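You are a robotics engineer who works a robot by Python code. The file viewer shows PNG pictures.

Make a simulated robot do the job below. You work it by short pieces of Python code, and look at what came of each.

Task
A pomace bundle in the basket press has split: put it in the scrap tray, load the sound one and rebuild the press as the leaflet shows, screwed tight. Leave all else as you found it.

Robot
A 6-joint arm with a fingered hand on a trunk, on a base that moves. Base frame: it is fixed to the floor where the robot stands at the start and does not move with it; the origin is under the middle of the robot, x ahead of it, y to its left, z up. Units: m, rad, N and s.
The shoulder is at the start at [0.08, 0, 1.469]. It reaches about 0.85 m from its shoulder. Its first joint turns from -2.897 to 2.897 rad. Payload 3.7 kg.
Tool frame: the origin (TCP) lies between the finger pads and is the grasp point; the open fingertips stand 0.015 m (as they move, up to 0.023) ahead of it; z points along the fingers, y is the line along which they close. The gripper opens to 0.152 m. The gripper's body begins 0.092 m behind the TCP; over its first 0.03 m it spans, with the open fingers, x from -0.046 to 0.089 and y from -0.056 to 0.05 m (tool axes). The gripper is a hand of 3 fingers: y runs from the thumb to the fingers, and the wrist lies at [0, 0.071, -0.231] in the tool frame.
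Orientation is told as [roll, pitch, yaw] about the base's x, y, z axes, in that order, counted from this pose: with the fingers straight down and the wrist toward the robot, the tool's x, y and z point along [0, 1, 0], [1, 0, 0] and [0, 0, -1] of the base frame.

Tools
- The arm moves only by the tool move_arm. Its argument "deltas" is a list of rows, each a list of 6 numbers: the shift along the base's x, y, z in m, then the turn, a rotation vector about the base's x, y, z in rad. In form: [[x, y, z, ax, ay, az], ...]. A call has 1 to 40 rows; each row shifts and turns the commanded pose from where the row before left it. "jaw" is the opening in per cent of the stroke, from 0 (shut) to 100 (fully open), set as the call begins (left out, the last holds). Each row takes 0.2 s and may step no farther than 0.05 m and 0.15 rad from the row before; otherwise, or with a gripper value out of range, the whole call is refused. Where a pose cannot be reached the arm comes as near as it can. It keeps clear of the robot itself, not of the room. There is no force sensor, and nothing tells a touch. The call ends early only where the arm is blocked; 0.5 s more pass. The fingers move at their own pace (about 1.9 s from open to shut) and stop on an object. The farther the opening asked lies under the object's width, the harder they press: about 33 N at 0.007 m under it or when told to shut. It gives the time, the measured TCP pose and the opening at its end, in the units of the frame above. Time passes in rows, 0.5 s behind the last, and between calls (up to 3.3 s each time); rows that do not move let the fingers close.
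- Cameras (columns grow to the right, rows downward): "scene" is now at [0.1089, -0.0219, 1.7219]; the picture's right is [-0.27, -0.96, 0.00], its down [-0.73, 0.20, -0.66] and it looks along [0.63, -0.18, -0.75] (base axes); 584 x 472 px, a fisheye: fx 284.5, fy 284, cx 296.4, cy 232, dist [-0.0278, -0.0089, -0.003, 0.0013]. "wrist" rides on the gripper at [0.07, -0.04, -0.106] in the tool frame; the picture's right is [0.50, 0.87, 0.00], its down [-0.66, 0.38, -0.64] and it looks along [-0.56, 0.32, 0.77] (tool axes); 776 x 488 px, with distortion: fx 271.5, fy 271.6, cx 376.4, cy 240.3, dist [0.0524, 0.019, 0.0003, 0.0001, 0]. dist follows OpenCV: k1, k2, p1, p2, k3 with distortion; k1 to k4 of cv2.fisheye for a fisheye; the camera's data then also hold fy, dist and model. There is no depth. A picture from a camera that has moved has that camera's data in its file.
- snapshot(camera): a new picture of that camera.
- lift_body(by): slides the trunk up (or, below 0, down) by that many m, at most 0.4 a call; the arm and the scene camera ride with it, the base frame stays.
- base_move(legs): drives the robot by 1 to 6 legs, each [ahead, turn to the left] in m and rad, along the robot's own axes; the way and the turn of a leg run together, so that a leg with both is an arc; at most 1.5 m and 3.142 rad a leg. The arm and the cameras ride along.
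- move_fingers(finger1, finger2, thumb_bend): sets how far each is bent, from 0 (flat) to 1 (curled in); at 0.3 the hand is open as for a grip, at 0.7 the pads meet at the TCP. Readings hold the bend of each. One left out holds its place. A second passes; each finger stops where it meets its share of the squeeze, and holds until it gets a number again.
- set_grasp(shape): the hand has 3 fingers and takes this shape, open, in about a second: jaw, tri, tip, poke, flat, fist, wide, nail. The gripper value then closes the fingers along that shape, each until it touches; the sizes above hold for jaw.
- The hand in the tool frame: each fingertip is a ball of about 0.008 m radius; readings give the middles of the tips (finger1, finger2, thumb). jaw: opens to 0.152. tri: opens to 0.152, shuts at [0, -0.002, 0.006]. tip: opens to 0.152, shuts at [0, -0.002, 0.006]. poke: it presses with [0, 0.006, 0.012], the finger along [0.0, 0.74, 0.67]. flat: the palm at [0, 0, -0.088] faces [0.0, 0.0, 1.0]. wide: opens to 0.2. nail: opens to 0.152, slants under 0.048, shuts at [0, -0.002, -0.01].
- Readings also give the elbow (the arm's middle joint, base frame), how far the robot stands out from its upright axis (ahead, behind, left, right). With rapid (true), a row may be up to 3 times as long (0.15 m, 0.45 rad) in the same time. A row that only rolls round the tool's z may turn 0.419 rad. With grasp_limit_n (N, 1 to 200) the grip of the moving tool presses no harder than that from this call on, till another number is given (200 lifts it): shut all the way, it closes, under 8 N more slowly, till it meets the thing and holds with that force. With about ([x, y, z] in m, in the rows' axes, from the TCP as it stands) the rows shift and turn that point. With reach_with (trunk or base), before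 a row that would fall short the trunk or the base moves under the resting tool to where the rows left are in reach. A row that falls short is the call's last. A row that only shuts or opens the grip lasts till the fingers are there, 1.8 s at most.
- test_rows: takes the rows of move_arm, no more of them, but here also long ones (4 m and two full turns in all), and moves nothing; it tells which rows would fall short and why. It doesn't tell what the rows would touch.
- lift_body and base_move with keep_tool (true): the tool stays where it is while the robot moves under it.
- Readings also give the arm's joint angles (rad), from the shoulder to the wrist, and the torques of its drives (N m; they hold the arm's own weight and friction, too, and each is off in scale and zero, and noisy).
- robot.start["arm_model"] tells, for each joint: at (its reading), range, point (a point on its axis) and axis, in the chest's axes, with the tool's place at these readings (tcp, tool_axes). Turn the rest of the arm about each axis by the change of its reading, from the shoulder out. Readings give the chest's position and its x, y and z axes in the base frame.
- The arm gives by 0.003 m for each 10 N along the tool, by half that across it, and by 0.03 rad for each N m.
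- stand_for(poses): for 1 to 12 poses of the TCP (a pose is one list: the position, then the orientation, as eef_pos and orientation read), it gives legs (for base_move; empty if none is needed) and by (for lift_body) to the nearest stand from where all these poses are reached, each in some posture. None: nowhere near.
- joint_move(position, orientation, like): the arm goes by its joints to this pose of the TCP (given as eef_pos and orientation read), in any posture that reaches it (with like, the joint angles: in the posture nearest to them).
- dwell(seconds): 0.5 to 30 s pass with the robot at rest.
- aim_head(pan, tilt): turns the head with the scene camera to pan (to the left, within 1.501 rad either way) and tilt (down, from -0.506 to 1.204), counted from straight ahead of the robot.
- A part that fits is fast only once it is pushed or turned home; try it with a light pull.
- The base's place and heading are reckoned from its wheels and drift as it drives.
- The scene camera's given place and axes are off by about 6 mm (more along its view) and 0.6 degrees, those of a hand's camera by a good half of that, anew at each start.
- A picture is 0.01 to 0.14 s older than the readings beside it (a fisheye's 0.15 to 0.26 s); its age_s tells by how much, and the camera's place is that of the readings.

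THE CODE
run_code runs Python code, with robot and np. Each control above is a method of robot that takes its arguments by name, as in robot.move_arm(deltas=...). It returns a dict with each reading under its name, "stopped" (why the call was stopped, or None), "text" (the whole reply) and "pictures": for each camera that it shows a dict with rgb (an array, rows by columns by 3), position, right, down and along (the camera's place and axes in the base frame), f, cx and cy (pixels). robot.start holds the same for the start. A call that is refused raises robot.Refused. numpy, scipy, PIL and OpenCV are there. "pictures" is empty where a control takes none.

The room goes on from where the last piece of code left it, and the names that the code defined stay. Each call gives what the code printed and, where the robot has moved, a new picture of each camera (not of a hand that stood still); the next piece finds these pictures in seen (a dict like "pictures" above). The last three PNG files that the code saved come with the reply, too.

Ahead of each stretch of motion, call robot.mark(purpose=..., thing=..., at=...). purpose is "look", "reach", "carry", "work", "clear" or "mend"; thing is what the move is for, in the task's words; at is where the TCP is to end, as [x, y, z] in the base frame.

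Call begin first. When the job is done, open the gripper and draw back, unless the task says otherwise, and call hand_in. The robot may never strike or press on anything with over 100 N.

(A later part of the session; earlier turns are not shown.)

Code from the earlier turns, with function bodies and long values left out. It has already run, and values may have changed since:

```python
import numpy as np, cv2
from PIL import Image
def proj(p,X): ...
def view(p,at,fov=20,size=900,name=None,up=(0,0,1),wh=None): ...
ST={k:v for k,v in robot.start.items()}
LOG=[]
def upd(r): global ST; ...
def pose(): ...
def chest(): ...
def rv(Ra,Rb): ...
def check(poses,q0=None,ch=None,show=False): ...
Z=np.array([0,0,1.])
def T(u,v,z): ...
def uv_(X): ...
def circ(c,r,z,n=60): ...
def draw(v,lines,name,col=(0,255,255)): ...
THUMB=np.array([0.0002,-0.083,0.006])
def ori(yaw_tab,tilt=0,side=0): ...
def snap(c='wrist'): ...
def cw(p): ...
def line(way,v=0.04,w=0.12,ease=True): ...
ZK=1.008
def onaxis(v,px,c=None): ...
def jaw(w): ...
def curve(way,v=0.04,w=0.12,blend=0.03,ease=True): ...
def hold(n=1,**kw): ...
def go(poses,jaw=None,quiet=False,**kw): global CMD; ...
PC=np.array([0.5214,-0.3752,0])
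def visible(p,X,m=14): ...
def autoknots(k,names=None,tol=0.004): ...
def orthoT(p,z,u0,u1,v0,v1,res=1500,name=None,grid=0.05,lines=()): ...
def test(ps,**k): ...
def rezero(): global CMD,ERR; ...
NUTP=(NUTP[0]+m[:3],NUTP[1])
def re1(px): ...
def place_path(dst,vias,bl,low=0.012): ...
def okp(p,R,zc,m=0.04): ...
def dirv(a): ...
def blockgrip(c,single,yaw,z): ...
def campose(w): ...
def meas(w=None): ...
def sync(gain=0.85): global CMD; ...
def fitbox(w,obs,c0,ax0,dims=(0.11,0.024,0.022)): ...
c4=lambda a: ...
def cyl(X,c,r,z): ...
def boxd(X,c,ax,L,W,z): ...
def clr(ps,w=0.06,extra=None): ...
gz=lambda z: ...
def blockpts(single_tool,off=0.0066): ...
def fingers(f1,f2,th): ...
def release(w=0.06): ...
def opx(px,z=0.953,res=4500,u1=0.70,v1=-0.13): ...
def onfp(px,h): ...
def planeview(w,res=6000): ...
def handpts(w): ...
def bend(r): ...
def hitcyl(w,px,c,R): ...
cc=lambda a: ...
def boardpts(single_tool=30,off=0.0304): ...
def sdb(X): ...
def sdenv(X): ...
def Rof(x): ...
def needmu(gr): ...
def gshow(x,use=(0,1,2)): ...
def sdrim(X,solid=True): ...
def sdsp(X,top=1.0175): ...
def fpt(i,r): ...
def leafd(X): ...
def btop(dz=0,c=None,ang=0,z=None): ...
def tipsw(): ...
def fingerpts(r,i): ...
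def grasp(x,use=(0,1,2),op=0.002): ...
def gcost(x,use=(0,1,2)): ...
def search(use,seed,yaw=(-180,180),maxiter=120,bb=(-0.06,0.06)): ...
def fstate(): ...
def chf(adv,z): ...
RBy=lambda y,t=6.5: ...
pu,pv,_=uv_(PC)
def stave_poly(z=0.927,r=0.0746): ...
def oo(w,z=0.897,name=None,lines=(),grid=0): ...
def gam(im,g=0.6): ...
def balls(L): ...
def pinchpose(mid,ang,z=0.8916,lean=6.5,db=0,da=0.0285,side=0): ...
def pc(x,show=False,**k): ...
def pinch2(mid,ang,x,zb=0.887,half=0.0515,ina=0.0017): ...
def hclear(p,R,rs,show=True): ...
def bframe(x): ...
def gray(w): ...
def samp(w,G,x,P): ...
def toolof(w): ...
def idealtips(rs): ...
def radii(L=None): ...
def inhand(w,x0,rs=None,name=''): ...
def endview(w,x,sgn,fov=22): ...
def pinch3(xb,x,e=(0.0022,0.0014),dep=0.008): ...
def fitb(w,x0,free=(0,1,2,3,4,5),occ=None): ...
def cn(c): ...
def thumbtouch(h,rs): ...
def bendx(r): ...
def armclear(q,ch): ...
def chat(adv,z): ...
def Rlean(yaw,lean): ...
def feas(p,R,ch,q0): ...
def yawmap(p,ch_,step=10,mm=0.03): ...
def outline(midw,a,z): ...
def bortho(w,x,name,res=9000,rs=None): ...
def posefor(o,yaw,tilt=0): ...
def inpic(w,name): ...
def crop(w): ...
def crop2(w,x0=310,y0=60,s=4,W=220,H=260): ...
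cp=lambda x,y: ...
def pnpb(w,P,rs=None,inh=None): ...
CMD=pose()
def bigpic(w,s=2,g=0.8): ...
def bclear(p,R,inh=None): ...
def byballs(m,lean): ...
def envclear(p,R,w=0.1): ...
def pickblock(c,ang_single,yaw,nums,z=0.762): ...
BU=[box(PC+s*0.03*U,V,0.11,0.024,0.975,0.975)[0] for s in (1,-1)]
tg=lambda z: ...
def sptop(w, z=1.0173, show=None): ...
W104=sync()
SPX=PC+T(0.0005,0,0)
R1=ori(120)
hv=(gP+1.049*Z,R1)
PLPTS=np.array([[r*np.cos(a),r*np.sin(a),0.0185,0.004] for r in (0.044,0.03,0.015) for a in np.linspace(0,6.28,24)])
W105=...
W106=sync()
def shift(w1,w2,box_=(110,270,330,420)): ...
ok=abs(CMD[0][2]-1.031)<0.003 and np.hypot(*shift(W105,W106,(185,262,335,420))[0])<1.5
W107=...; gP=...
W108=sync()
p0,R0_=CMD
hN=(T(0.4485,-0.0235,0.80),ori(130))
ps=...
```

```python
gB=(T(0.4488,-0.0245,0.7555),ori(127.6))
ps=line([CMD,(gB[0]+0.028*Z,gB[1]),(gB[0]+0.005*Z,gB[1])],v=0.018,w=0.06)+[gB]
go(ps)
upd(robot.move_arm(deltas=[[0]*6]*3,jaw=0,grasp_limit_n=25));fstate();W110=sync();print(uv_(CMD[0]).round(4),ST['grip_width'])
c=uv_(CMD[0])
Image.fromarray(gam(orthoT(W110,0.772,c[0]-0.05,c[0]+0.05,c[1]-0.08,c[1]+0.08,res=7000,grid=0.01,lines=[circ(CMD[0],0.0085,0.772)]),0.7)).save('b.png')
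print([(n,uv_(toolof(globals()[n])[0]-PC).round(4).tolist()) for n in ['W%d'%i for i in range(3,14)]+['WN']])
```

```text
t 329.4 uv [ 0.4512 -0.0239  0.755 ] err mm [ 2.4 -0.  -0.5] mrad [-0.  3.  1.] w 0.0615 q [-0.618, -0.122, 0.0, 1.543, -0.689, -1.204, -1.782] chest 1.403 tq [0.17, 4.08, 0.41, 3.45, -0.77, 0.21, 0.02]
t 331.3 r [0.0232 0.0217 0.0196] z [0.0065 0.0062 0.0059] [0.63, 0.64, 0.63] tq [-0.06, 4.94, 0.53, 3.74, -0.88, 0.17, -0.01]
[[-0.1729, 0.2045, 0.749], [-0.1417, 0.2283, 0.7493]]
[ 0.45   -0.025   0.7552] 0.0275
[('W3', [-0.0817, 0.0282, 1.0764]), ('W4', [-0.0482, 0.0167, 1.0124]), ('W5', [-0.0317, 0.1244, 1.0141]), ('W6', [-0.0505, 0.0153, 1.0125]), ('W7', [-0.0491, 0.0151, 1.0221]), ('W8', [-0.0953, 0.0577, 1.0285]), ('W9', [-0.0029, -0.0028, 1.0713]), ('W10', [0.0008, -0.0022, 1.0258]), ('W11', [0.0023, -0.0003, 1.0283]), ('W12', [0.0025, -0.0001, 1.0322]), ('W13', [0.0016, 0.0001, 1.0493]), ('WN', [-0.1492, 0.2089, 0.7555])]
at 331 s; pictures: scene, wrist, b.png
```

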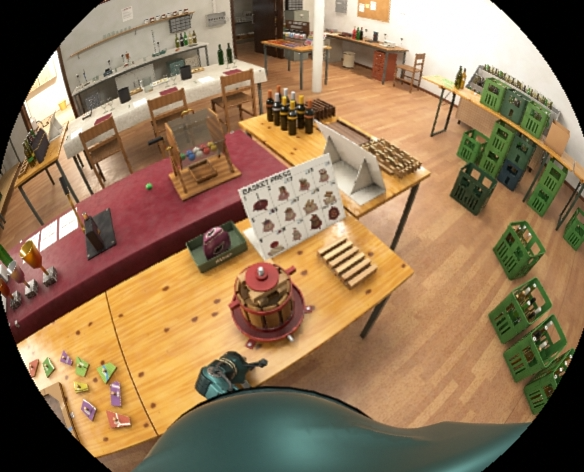

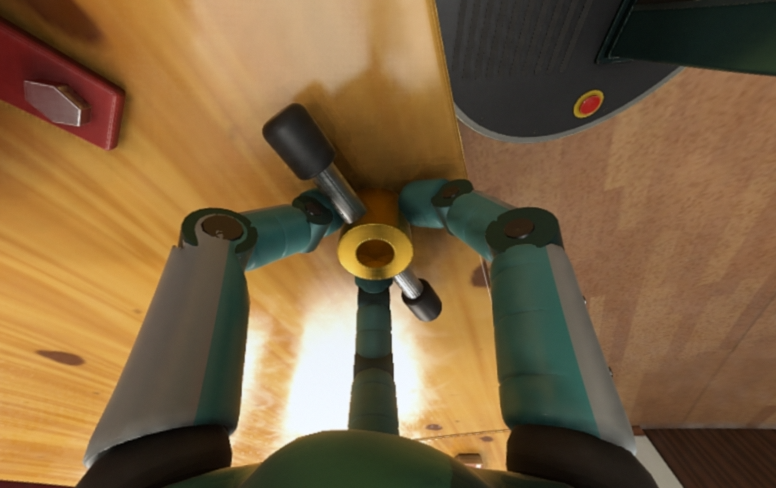

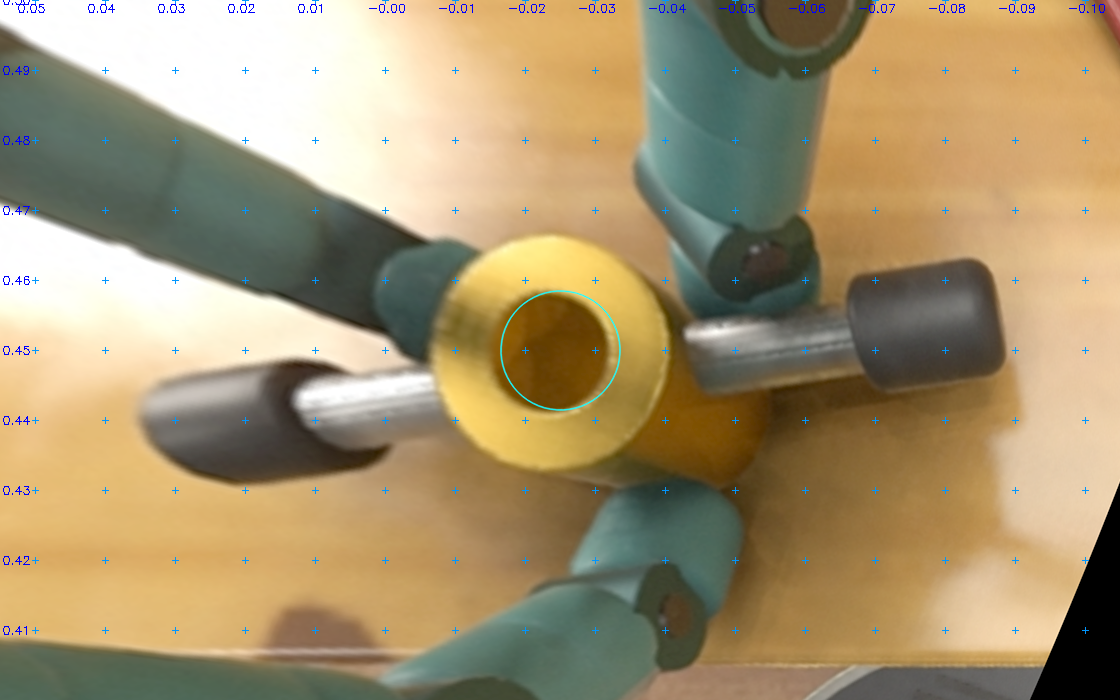

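```python
print(pose(), CMD)
print({k:v for k,v in ST.items() if k not in('pictures','text')})
```

```text
(array([ 0.4289, -0.1365,  0.7551]), array([[-0.9194, -0.3933, -0.0032],
       [-0.3933,  0.9194, -0.0003],
       [ 0.003 ,  0.001 , -1.    ]])) (array([ 0.4295, -0.1369,  0.7552]), array([[-0.9193, -0.3936, -0.0012],
       [-0.3936,  0.9193, -0.0014],
       [ 0.0017, -0.0008, -1.    ]]))
{'stopped': None, 'time_s': 331.3, 'eef_pos': [0.4289, -0.1365, 0.7551], 'orientation': [0.003, -0.001, 1.975], 'grip_width': 0.0275, 'shape': 'jaw', 'bend': [0.63, 0.64, 0.63], 'fingertips': [[0.0204, 0.0111, 0.0065], [-0.0188, 0.0109, 0.0062], [-0.0003, -0.0196, 0.0059]], 'joint angles': [-0.62, -0.124, 0.0, 1.541, -0.691, -1.203, -1.778], 'joint torques': [-0.06, 4.94, 0.53, 3.74, -0.88, 0.17, -0.01], 'elbow': [0.1477, -0.0711, 1.0591], 'trunk travel left (down, up)': [-0.764, 0.076], 'robot x, y, heading': [0.0892, -0.0316, -0.611], 'stands out': [0.402, 0.268, 0.304, 0.304], 'chest position': [0.0899, -0.0289, 1.4029], 'chest axes': [[0.8213, -0.5705, -0.0001], [0.5705, 0.8213, 0.0], [0.0001, 0.0, 1.0]], 'head pan, tilt': [-0.271, 0.853], 'arm_model': {'at': [-0.10751, 0.12723, 0.0, 1.16344, 0.07557, -1.98479, 0.11292], 'range': [[-2.86234, 2.86234], [-1.15192, 2.16421], [0.0, 0.0], [0.03491, 2.56563], [-2.86234, 2.86234], [-2.00713, 0.95993], [-3.00197, 3.00197]], 'point': [[0.08, 0.0, 0.0983], [0.08, 0.0, 0.0001], [0.0929, 0.0014, -0.1015], [0.1576, 0.0084, -0.334], [0.228, 0.016, -0.3909], [0.3981, 0.0343, -0.4401], [0.3531, 0.0343, -0.4937]], 'axis': [[0.0, 0.0, -1.0], [0.1072, -0.9942, 0.0], [0.0, 0.0, 0.0], [0.1072, -0.9942, 0.0], [0.9555, 0.1031, -0.2765], [0.0862, -0.9936, -0.0725], [-0.6428, 0.0001, -0.7661]], 'slides': [False, False, False, False, False, False,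 False], 'tcp': [0.3274, 0.0343, -0.6706], 'tool_axes': [[0.0001, 1.0, 0.0001], [1.0, -0.0001, 0.0], [0.0, 0.0001, -1.0]]}, "joints allow a turn about the tool's z of": [1.745, -0.873]}
at 331 s; pictures: none, as the robot has not moved
```

```python
print(SPX, uv_(SPX), THUMB, ZK)
s=snap('scene'); Image.fromarray(cv2.resize(s['rgb'],None,fx=2,fy=2,interpolation=cv2.INTER_CUBIC)).save('a.png')
w=snap(); Image.fromarray(w['rgb']).save('b.png')
```

```text
[ 0.5219 -0.3753  0.    ] [ 0.5992 -0.2327  0.    ] [ 0.0002 -0.083   0.006 ] 1.008
at 331 s; pictures: a.png, b.png
```

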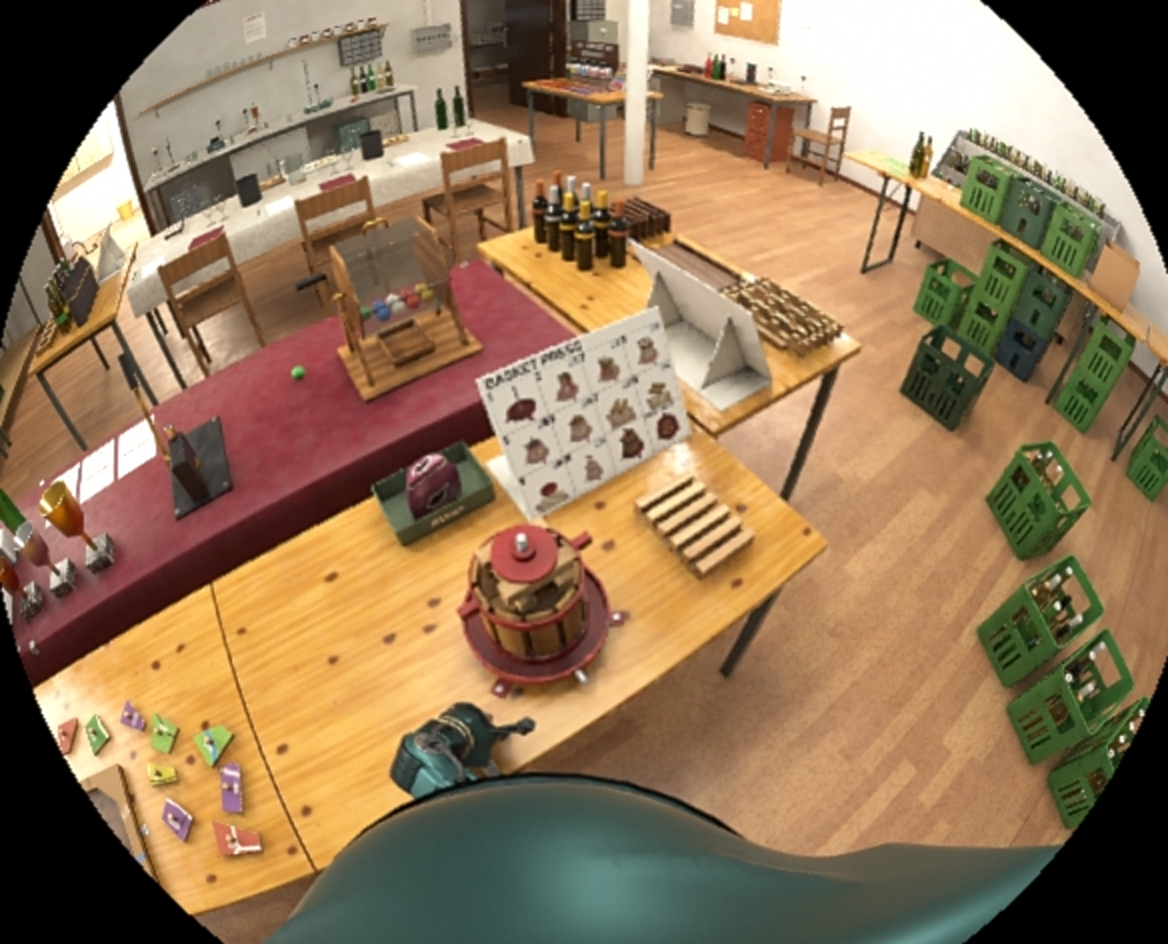

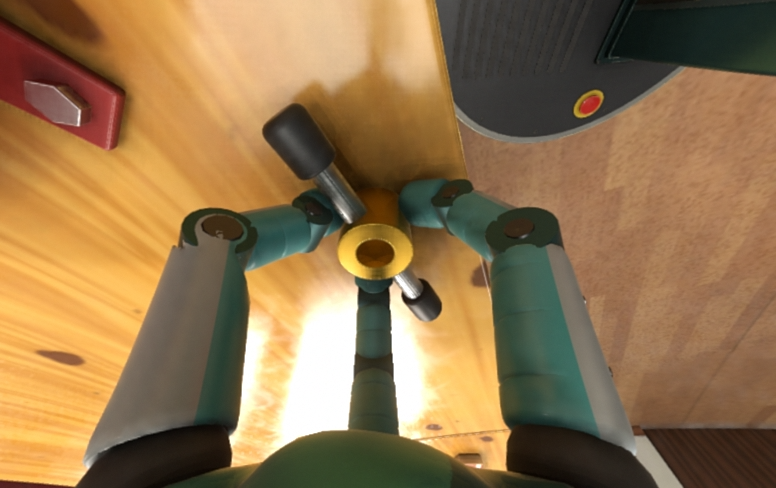

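```python
c,C=chest(); ch2=(c+np.array([0,0,0.066]),C)
p0=pose()[0]+0.066*Z; R0n=pose()[1]
def nut_tcp(yaw,z): return SPX-0.001*ori(yaw)[:,1]+z*Z
way=[(p0,R0n),(T(0.455,-0.035,1.06),ori(135)),(T(0.56,-0.18,1.062),ori(142)),(nut_tcp(143,1.046),ori(143))]
ps=curve(way,v=0.04,w=0.1,blend=[0.07,0.04])
print(len(ps),check(ps,ch=ch2,show=True))
ex=np.array([[0.065*np.cos(np.radians(a)),0.065*np.sin(np.radians(a)),-0.008,0.009] for a in (60,120,240,300)]+[[0,0,0.0,0.02]])
clr(ps,0.03,ex)
ps2=[(nut_tcp(y,1.027),ori(y)) for y in np.arange(143,55,-5)]
q,_,_=check(ps,ch=ch2); print(check(ps2,q0=q,ch=ch2,show=True))
```

```text
[ 0.429 -0.137  0.84 ] [  0.  -0. 114.] [-0.61 -0.14  0.    1.63 -0.67 -1.25 -1.84] 0.0 elbow [ 0.14 -0.07  1.13]
[ 0.43  -0.139  0.879] [  0.  -0. 115.] [-0.6  -0.16  0.    1.8  -0.64 -1.35 -1.96] 0.0 elbow [ 0.14 -0.07  1.13]
[ 0.43  -0.141  0.917] [  0.  -0. 116.] [-0.59 -0.16  0.    1.94 -0.62 -1.45 -2.07] 0.0 elbow [ 0.14 -0.07  1.13]
[ 0.431 -0.143  0.956] [  0.  -0. 117.] [-0.58 -0.14  0.    2.08 -0.6  -1.56 -2.18] 0.0 elbow [ 0.14 -0.07  1.13]
[ 0.431 -0.145  0.994] [  0.  -0. 118.] [-0.57 -0.11  0.    2.2  -0.59 -1.67 -2.29] 0.0 elbow [ 0.15 -0.07  1.13]
[ 0.435 -0.155  1.031] [  0.  -0. 120.] [-0.53 -0.05  0.    2.29 -0.57 -1.76 -2.42] 0.0 elbow [ 0.17 -0.08  1.13]
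[ 0.445 -0.182  1.055] [  0.  -0. 122.] [-0.42  0.03  0.    2.31 -0.51 -1.79 -2.56] 0.0 elbow [ 0.2  -0.08  1.13]
[ 0.459 -0.217  1.061] [  0.   0. 123.] [-0.3   0.09  0.    2.26 -0.43 -1.76 -2.67] 0.0 elbow [ 0.22 -0.09  1.13]
[ 0.473 -0.253  1.061] [  0.   0. 125.] [-0.2   0.16  0.    2.17 -0.35 -1.7  -2.75] 0.0 elbow [ 0.24 -0.11  1.14]
[ 0.487 -0.288  1.061] [  0.   0. 126.] [-0.11  0.23  0.    2.07 -0.28 -1.65 -2.82] 0.0 elbow [ 0.25 -0.13  1.14]
[ 0.501 -0.324  1.058] [  0.   0. 128.] [-0.04  0.3   0.    1.95 -0.22 -1.58 -2.87] 0.0 elbow [ 0.27 -0.15  1.15]
[ 0.515 -0.359  1.05 ] [  0.   0. 128.] [ 0.02  0.36  0.    1.81 -0.18 -1.49 -2.91] 0.0 elbow [ 0.28 -0.16  1.16]
[ 0.523 -0.376  1.046] [  0.   0. 128.] [ 0.04  0.4   0.    1.73 -0.16 -1.44 -2.93] 0.0 elbow [ 0.29 -0.17  1.17]
13 (array([ 0.0444,  0.4001,  0.    ,  1.7263, -0.1591, -1.4448, -2.9303]), np.float64(3.442277693162399e-08), np.float64(0.07162169612097369))
 spindle [99 99 99 99 99 99 99 99 75 51 37 16 10]
   stack [99 99 99 99 99 99 99 84 73 60 53 45 41]
  basket [76 92 91 97 99 99 99 99 99 99 99 99 99]
  bundle [99 99 99 99 99 99 99 99 99 99 99 99 99]
[ 0.523 -0.376  1.027] [  0.   0. 128.] [ 0.04  0.38  0.    1.68 -0.16 -1.38 -2.92] 0.0 elbow [ 0.28 -0.17  1.16]
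[ 0.522 -0.376  1.027] [  0.   0. 124.] [ 0.03  0.38  0.    1.68 -0.22 -1.4  -2.83] 0.0 elbow [ 0.28 -0.17  1.17]
[ 0.522 -0.376  1.027] [  0.   0. 119.] [ 0.02  0.39  0.    1.66 -0.29 -1.41 -2.74] 0.0 elbow [ 0.29 -0.17  1.17]
[ 0.522 -0.376  1.027] [  0.   0. 113.] [ 0.    0.4   0.    1.65 -0.35 -1.44 -2.65] 0.0 elbow [ 0.29 -0.17  1.17]
[ 0.522 -0.376  1.027] [  0.   0. 108.] [-0.01  0.41  0.    1.64 -0.4  -1.46 -2.57] 0.0 elbow [ 0.29 -0.17  1.17]
[ 0.522 -0.376  1.027] [  0.   0. 104.] [-0.02  0.42  0.    1.62 -0.45 -1.49 -2.49] 0.0 elbow [ 0.3  -0.17  1.17]
[ 0.522 -0.376  1.027] [ 0.  0. 98.] [-0.03  0.43  0.    1.6  -0.5  -1.53 -2.4 ] 0.0 elbow [ 0.3  -0.17  1.17]
[ 0.522 -0.376  1.027] [ 0.  0. 94.] [-0.04  0.44  0.    1.57 -0.55 -1.56 -2.32] 0.0 elbow [ 0.31 -0.17  1.18]
[ 0.522 -0.376  1.027] [ 0.  0. 88.] [-0.05  0.46  0.    1.55 -0.59 -1.6  -2.25] 0.0 elbow [ 0.31 -0.17  1.18]
[ 0.522 -0.376  1.027] [ 0.  0. 84.] [-0.05  0.47  0.    1.52 -0.62 -1.64 -2.17] 0.0 elbow [ 0.31 -0.17  1.18]
[ 0.522 -0.376  1.027] [ 0.  0. 78.] [-0.06  0.49  0.    1.49 -0.65 -1.68 -2.09] 0.0 elbow [ 0.32 -0.17  1.18]
[ 0.522 -0.376  1.027] [ 0.  0. 74.] [-0.06  0.51  0.    1.46 -0.68 -1.72 -2.02] 0.0 elbow [ 0.32 -0.18  1.19]
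[ 0.522 -0.376  1.027] [ 0.  0. 68.] [-0.07  0.53  0.    1.43 -0.7  -1.76 -1.95] 0.0 elbow [ 0.33 -0.18  1.19]
[ 0.521 -0.376  1.027] [ 0.  0. 63.] [-0.07  0.54  0.    1.4  -0.72 -1.8  -1.87] 0.0 elbow [ 0.33 -0.18  1.2 ]
[ 0.521 -0.376  1.027] [ 0.  0. 58.] [-0.07  0.56  0.    1.36 -0.73 -1.85 -1.8 ] 0.0 elbow [ 0.34 -0.18  1.2 ]
[ 0.521 -0.376  1.027] [ 0.  0. 54.] [-0.07  0.58  0.    1.33 -0.74 -1.89 -1.72] 0.0 elbow [ 0.34 -0.19  1.2 ]
[ 0.521 -0.376  1.027] [ 0.  0. 49.] [-0.06  0.6   0.    1.29 -0.74 -1.93 -1.65] 0.0 elbow [ 0.35 -0.19  1.21]
[ 0.521 -0.376  1.027] [ 0.  0. 44.] [-0.06  0.62  0.    1.26 -0.74 -1.97 -1.57] 0.0 elbow [ 0.35 -0.19  1.21]
(array([-0.0619,  0.6221,  0.    ,  1.255 , -0.7396, -1.9738, -1.5724]), np.float64(6.65159449046638e-07), np.float64(0.03336972527380122))
at 331 s; pictures: none, as the robot has not moved
```

```python
robot.mark(purpose='carry',thing='T-handle nut onto the spindle',at=list(map(float,nut_tcp(143,1.027))))
r=upd(robot.lift_body(by=0.066)); CMD=pose(); w=sync()
print(uv_(CMD[0]),ST['grip_width'],ST['chest position'],ST['fingertips'])
if ST['grip_width']>0.024:
    way=[CMD,(T(0.455,-0.035,1.06),ori(135)),(T(0.56,-0.18,1.062),ori(142)),(nut_tcp(143,1.046),ori(143))]
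    ps=curve(way,v=0.04,w=0.1,blend=[0.07,0.04])
    if test(ps):
        go(ps)
        W111=sync(); print(uv_(CMD[0]))
        Image.fromarray(W111['rgb']).save('a.png')
        v=view(W111,SPX+1.03*Z,fov=50,size=900,name='b.png')
```

```text
[ 0.4499 -0.0251  0.8221] 0.0275 [0.0897, -0.0277, 1.47] [[0.0204, 0.0111, 0.0065], [-0.0188, 0.0109, 0.0062], [-0.0003, -0.0196, 0.0059]]
13 rows; every row is in reach | q end [ 0.05  0.4   0.    1.72 -0.16 -1.44 -2.93] ikerr 0.0000 margin 0.071
t 335.8 uv [ 0.6001 -0.2336  1.0461] err mm [-0.  -0.3  0.1] mrad [-1.  1.  2.] w 0.0275 q [0.044, 0.4, 0.0, 1.724, -0.161, -1.443, -2.93] chest 1.470 tq [-0.75, 13.0, 0.54, 4.28, -0.39, 0.83, 0.03]
[ 0.5999 -0.2337  1.0459]
at 336 s; pictures: scene, wrist, a.png, b.png
```

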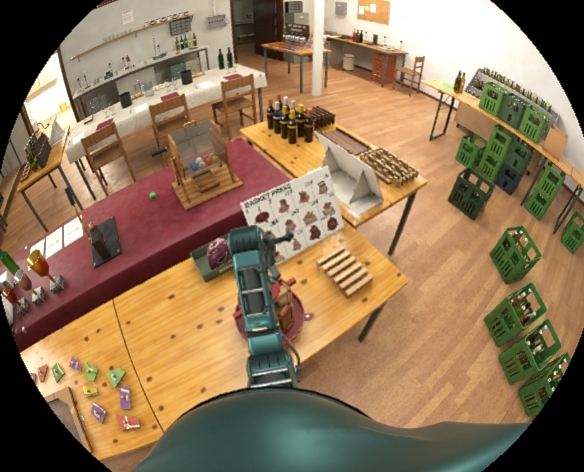

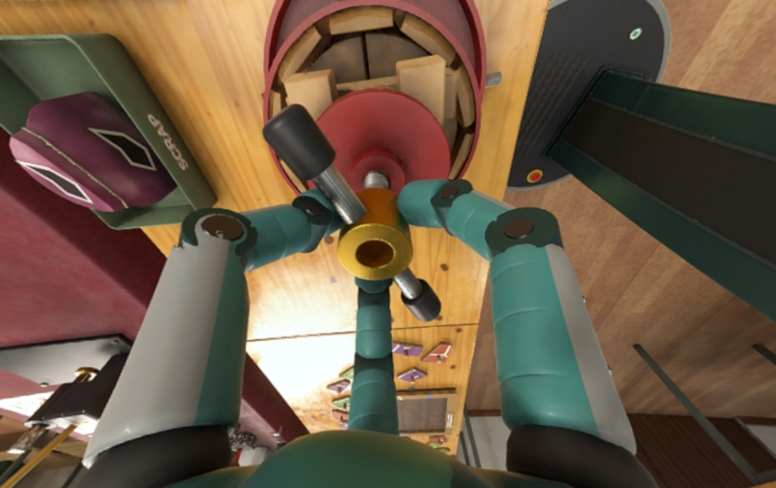

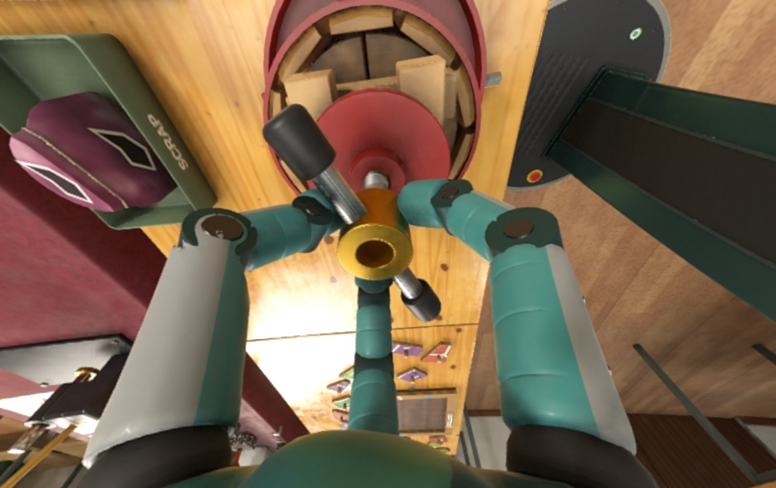

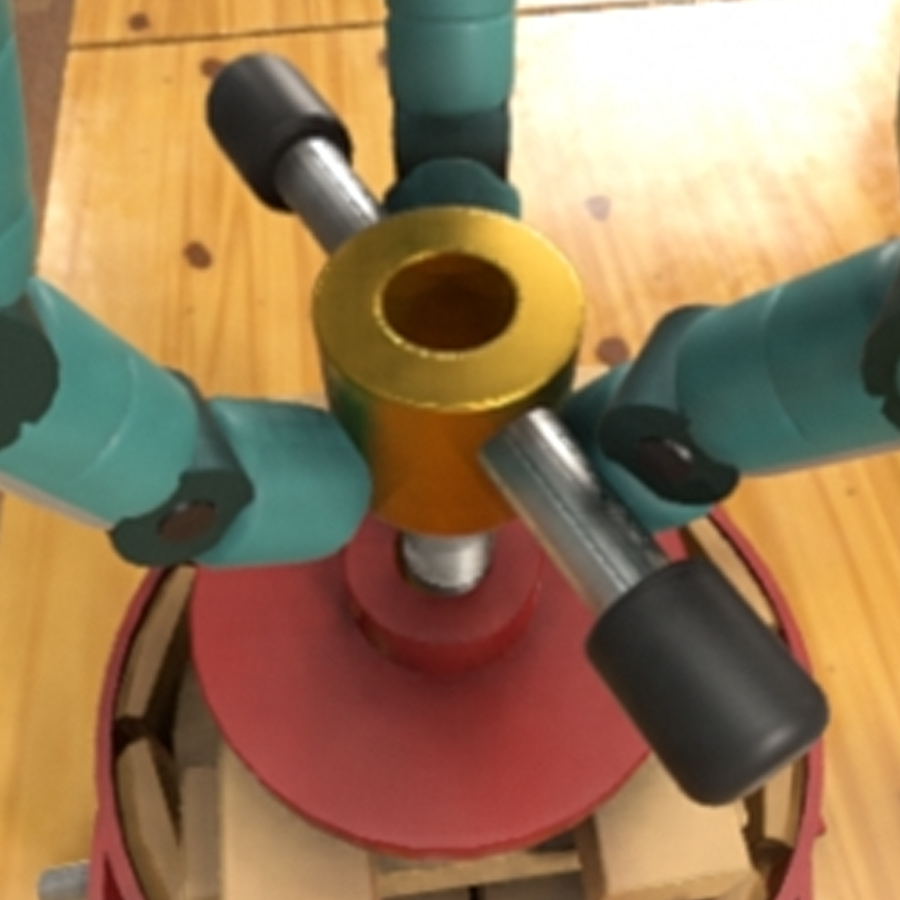

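```python
p,R=toolof(W111)
nc=p+0.001*R[:,1]; print(uv_(nc))
v=view(W111,SPX+1.022*Z,fov=32,size=1000)
L=[circ(SPX,0.0165,0.997),circ(SPX,0.007,0.997),circ(SPX,0.007,1.0165),circ(SPX,0.048,0.983),circ(np.r_[nc[:2],0],0.0162,p[2]+0.017),circ(np.r_[nc[:2],0],0.0162,p[2]-0.013),circ(np.r_[nc[:2],0],0.008,p[2]+0.017)]
im=v['rgb'].copy()
for l in L: cv2.polylines(im,[np.round(proj(v,l)*8).astype(np.int32)],False,(0,255,255),1,cv2.LINE_AA,3)
Image.fromarray(gam(im,0.8)).save('a.png')
```

```text
[ 0.5991 -0.2332  1.0459]
at 336 s; pictures: a.png
```

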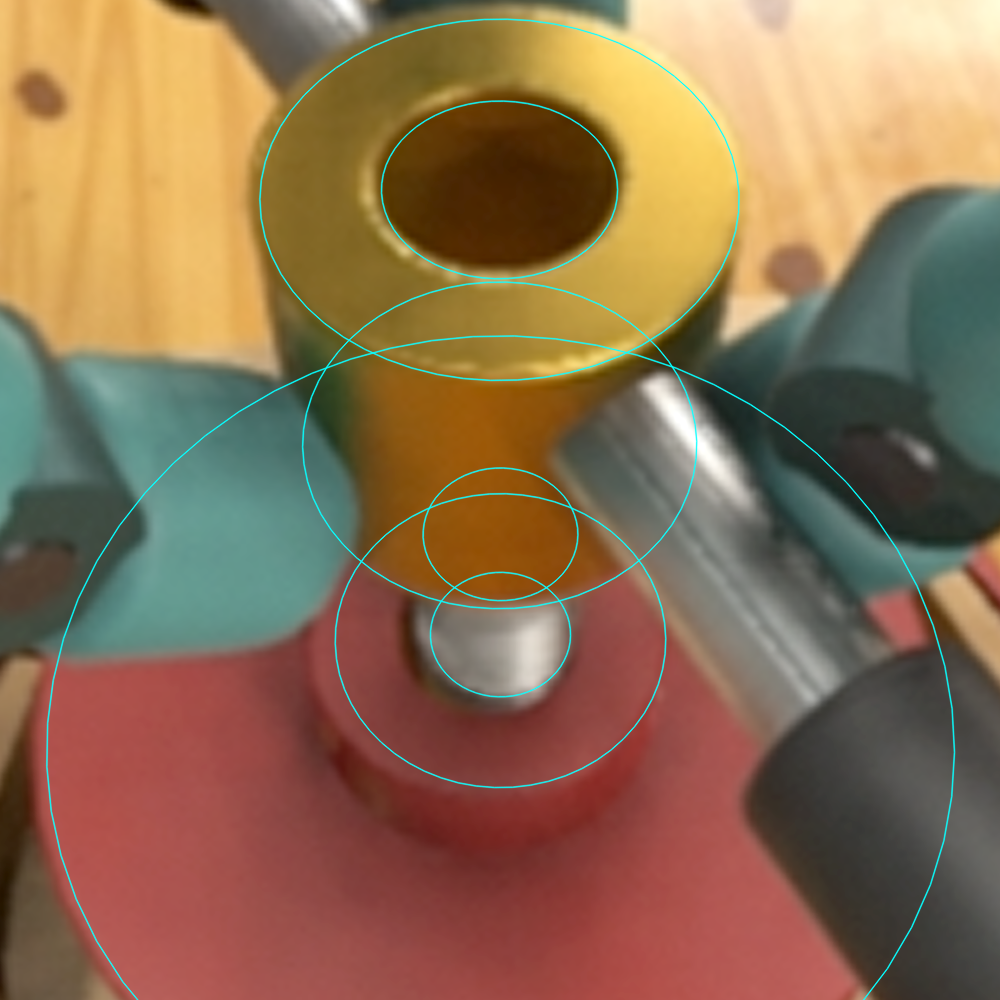

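```python
OFF=0.0005*dirv(263)+0.0003*dirv(173)
SP2=SPX+0.0003*dirv(263)+0.0003*dirv(173)
def nt(yaw,z): return (SP2-0.001*ori(yaw)[:,1]+z*Z,ori(yaw))
ps=[nt(143,z) for z in (1.042,1.037,1.033,1.030,1.0275,1.0258)]
go(ps)
W112=snap();print(uv_(meas(W112)[0]),ST['fingertips']);W112=cw(W112)
p,R=toolof(W112)
nc=p+0.001*R[:,1]; print(uv_(nc))
v=view(W112,SPX+1.022*Z,fov=40,size=1000)
L=[circ(SPX,0.0165,0.997),circ(SPX,0.007,0.997),circ(SPX,0.048,0.983),circ(np.r_[nc[:2],0],0.0162,p[2]+0.017),circ(np.r_[nc[:2],0],0.0162,p[2]-0.013),circ(np.r_[nc[:2],0],0.008,p[2]+0.017)]
draw(v,L,'a.png')
```

```text
t 337.5 uv [ 0.6002 -0.2331  1.0274] err mm [0.6 0.4 1.6] mrad [ 2. -3. -3.] w 0.0272 q [0.047, 0.379, 0.0, 1.682, -0.159, -1.377, -2.92] chest 1.468 tq [-0.99, 11.61, 0.56, 3.67, 0.66, 0.84, 0.22]
[ 0.6007 -0.2339  1.027 ] [[0.0186, 0.0115, 0.0056], [-0.0188, 0.0109, 0.0062], [-0.0003, -0.0196, 0.0059]]
[ 0.6003 -0.2338  1.0271]
at 338 s; pictures: scene, wrist, a.png
```

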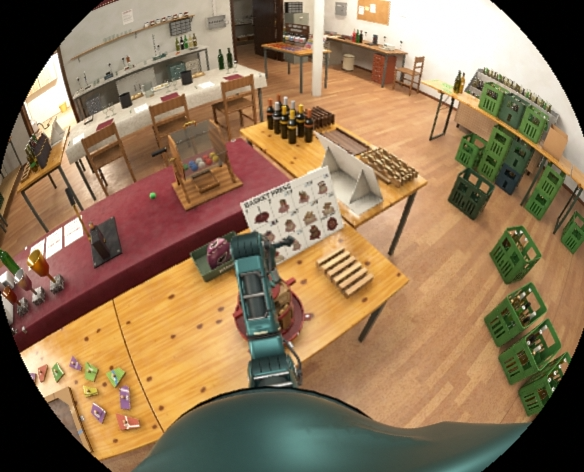

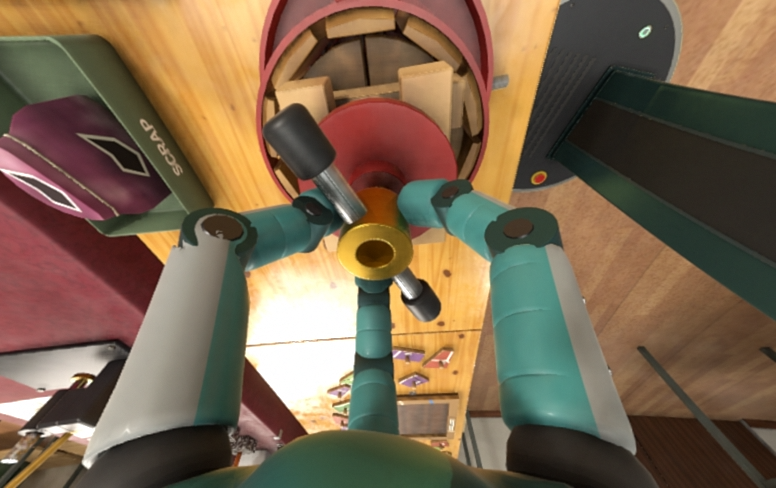

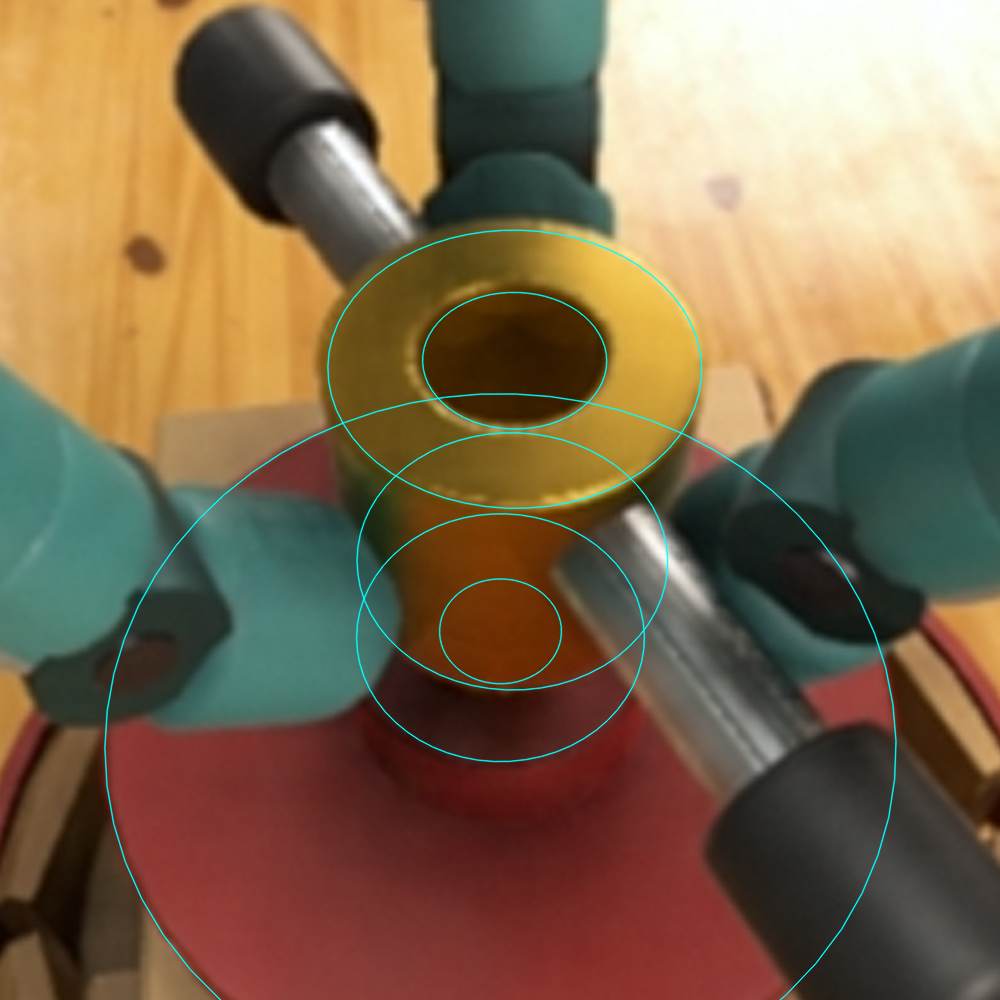

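```python
robot.mark(purpose='work',thing='T-handle nut: start the thread',at=list(map(float,nt(56,1.0248)[0])))
ys=[139,131,122,113,104,95,86,77,68,60,56]
ps=[nt(y,1.0258-0.004*(143-y)/360) for y in ys]
if test(ps):
    go(ps)
    W113=snap();print(uv_(meas(W113)[0]),ST['fingertips']);W113=cw(W113)
    p,R=toolof(W113)
    nc=p+0.001*R[:,1]; print(uv_(nc))
    v=view(W113,SPX+1.022*Z,fov=40,size=1000)
    L=[circ(SPX,0.0165,0.997),circ(SPX,0.048,0.983),circ(np.r_[nc[:2],0],0.0162,p[2]+0.017),circ(np.r_[nc[:2],0],0.0162,p[2]-0.013),circ(np.r_[nc[:2],0],0.008,p[2]+0.017)]
    draw(v,L,'a.png')
```

```text
11 rows; every row is in reach | q end [-0.06  0.63  0.    1.24 -0.74 -1.99 -1.54] ikerr 0.0000 margin 0.020
t 340.2 uv [ 0.5985 -0.2336  1.0257] err mm [0.2 0.2 0.9] mrad [-7. -5. -7.] w 0.0277 q [-0.059, 0.623, 0.0, 1.246, -0.738, -1.988, -1.532] chest 1.469 tq [0.05, 12.57, 0.49, 2.06, -0.28, -0.61, -0.21]
[ 0.5986 -0.2344  1.0256] [[0.0188, 0.0109, 0.005], [-0.0184, 0.0107, 0.0061], [0.0007, -0.0201, 0.0054]]
[ 0.5998 -0.2349  1.0258]
at 340 s; pictures: scene, wrist, a.png
```

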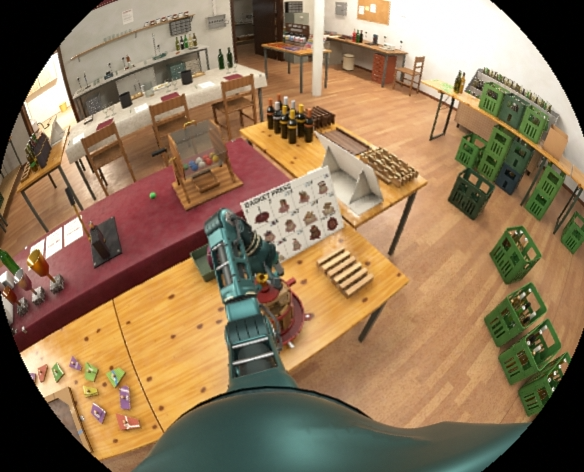

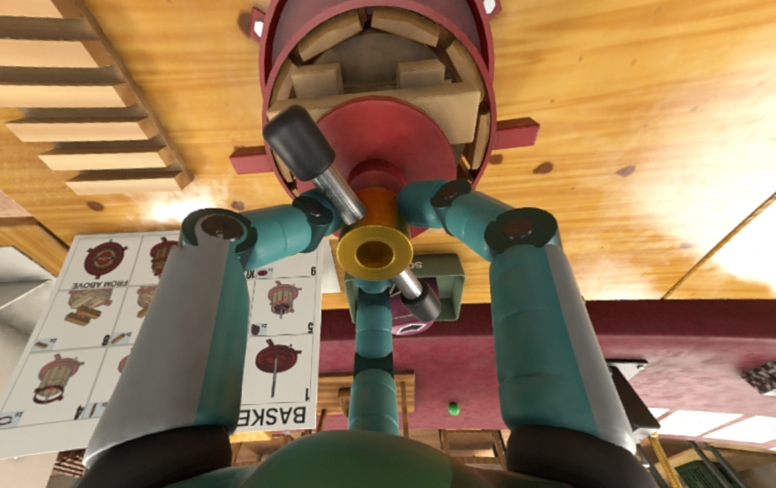

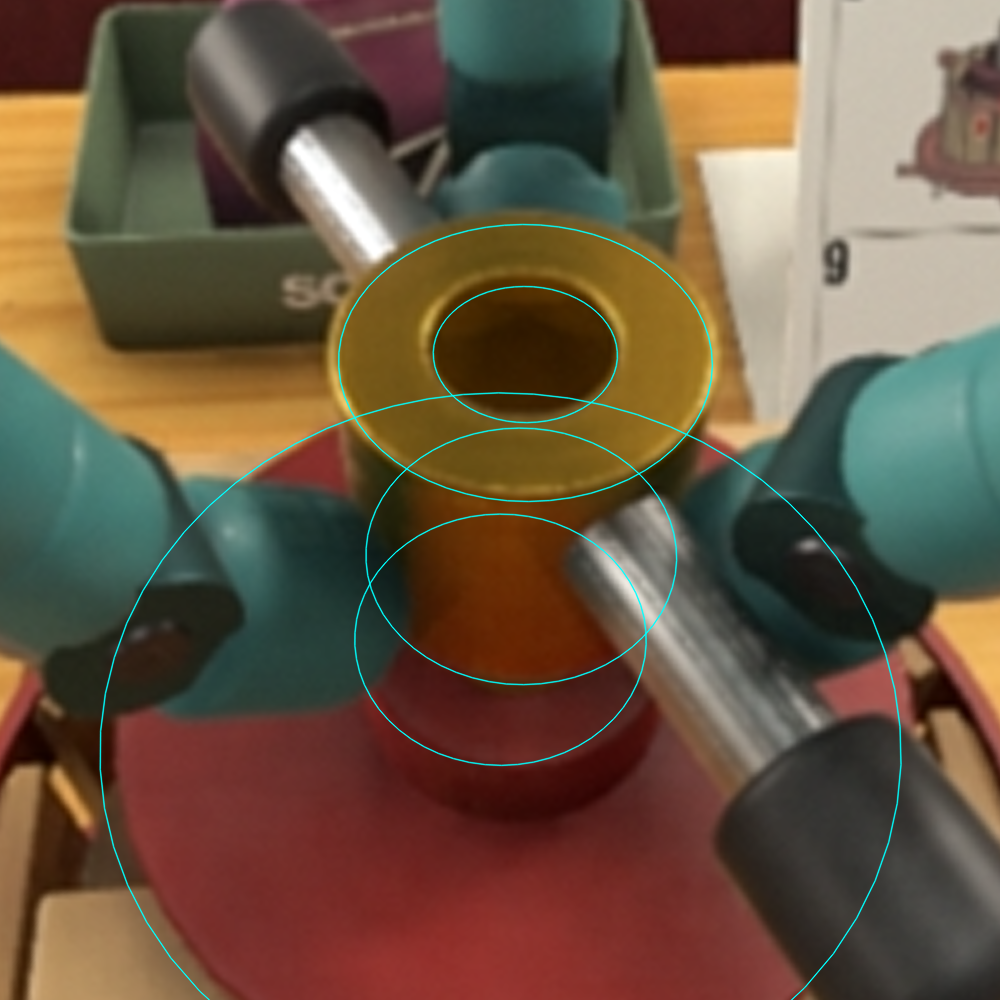

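```python
robot.mark(purpose='work',thing='T-handle nut: light pull to check the thread',at=list(map(float,nt(56,1.029)[0])))
go([nt(56,1.0272),nt(56,1.029)])
W114=snap();print(uv_(meas(W114)[0]),ST['fingertips']);W114=cw(W114)
p,R=toolof(W114)
nc=p+0.001*R[:,1]; print(uv_(nc))
v=view(W114,SPX+1.022*Z,fov=40,size=1000)
L=[circ(SPX,0.0165,0.997),circ(SPX,0.048,0.983),circ(np.r_[nc[:2],0],0.0162,p[2]+0.017),circ(np.r_[nc[:2],0],0.0162,p[2]-0.013),circ(np.r_[nc[:2],0],0.008,p[2]+0.017)]
draw(v,L,'a.png')
```

```text
t 341.1 uv [ 0.5985 -0.2336  1.0261] err mm [ 0.2  0.2 -2.9] mrad [-2. -3. -4.] w 0.0273 q [-0.059, 0.623, 0.0, 1.251, -0.74, -1.993, -1.539] chest 1.470 tq [-0.35, 15.29, 0.54, 3.42, -0.99, -0.61, -0.24]
[ 0.5984 -0.2345  1.0264] [[0.0188, 0.0111, 0.0066], [-0.0184, 0.0107, 0.0061], [0.0007, -0.0201, 0.0054]]
[ 0.5992 -0.2342  1.0262]
at 341 s; pictures: scene, wrist, a.png
```

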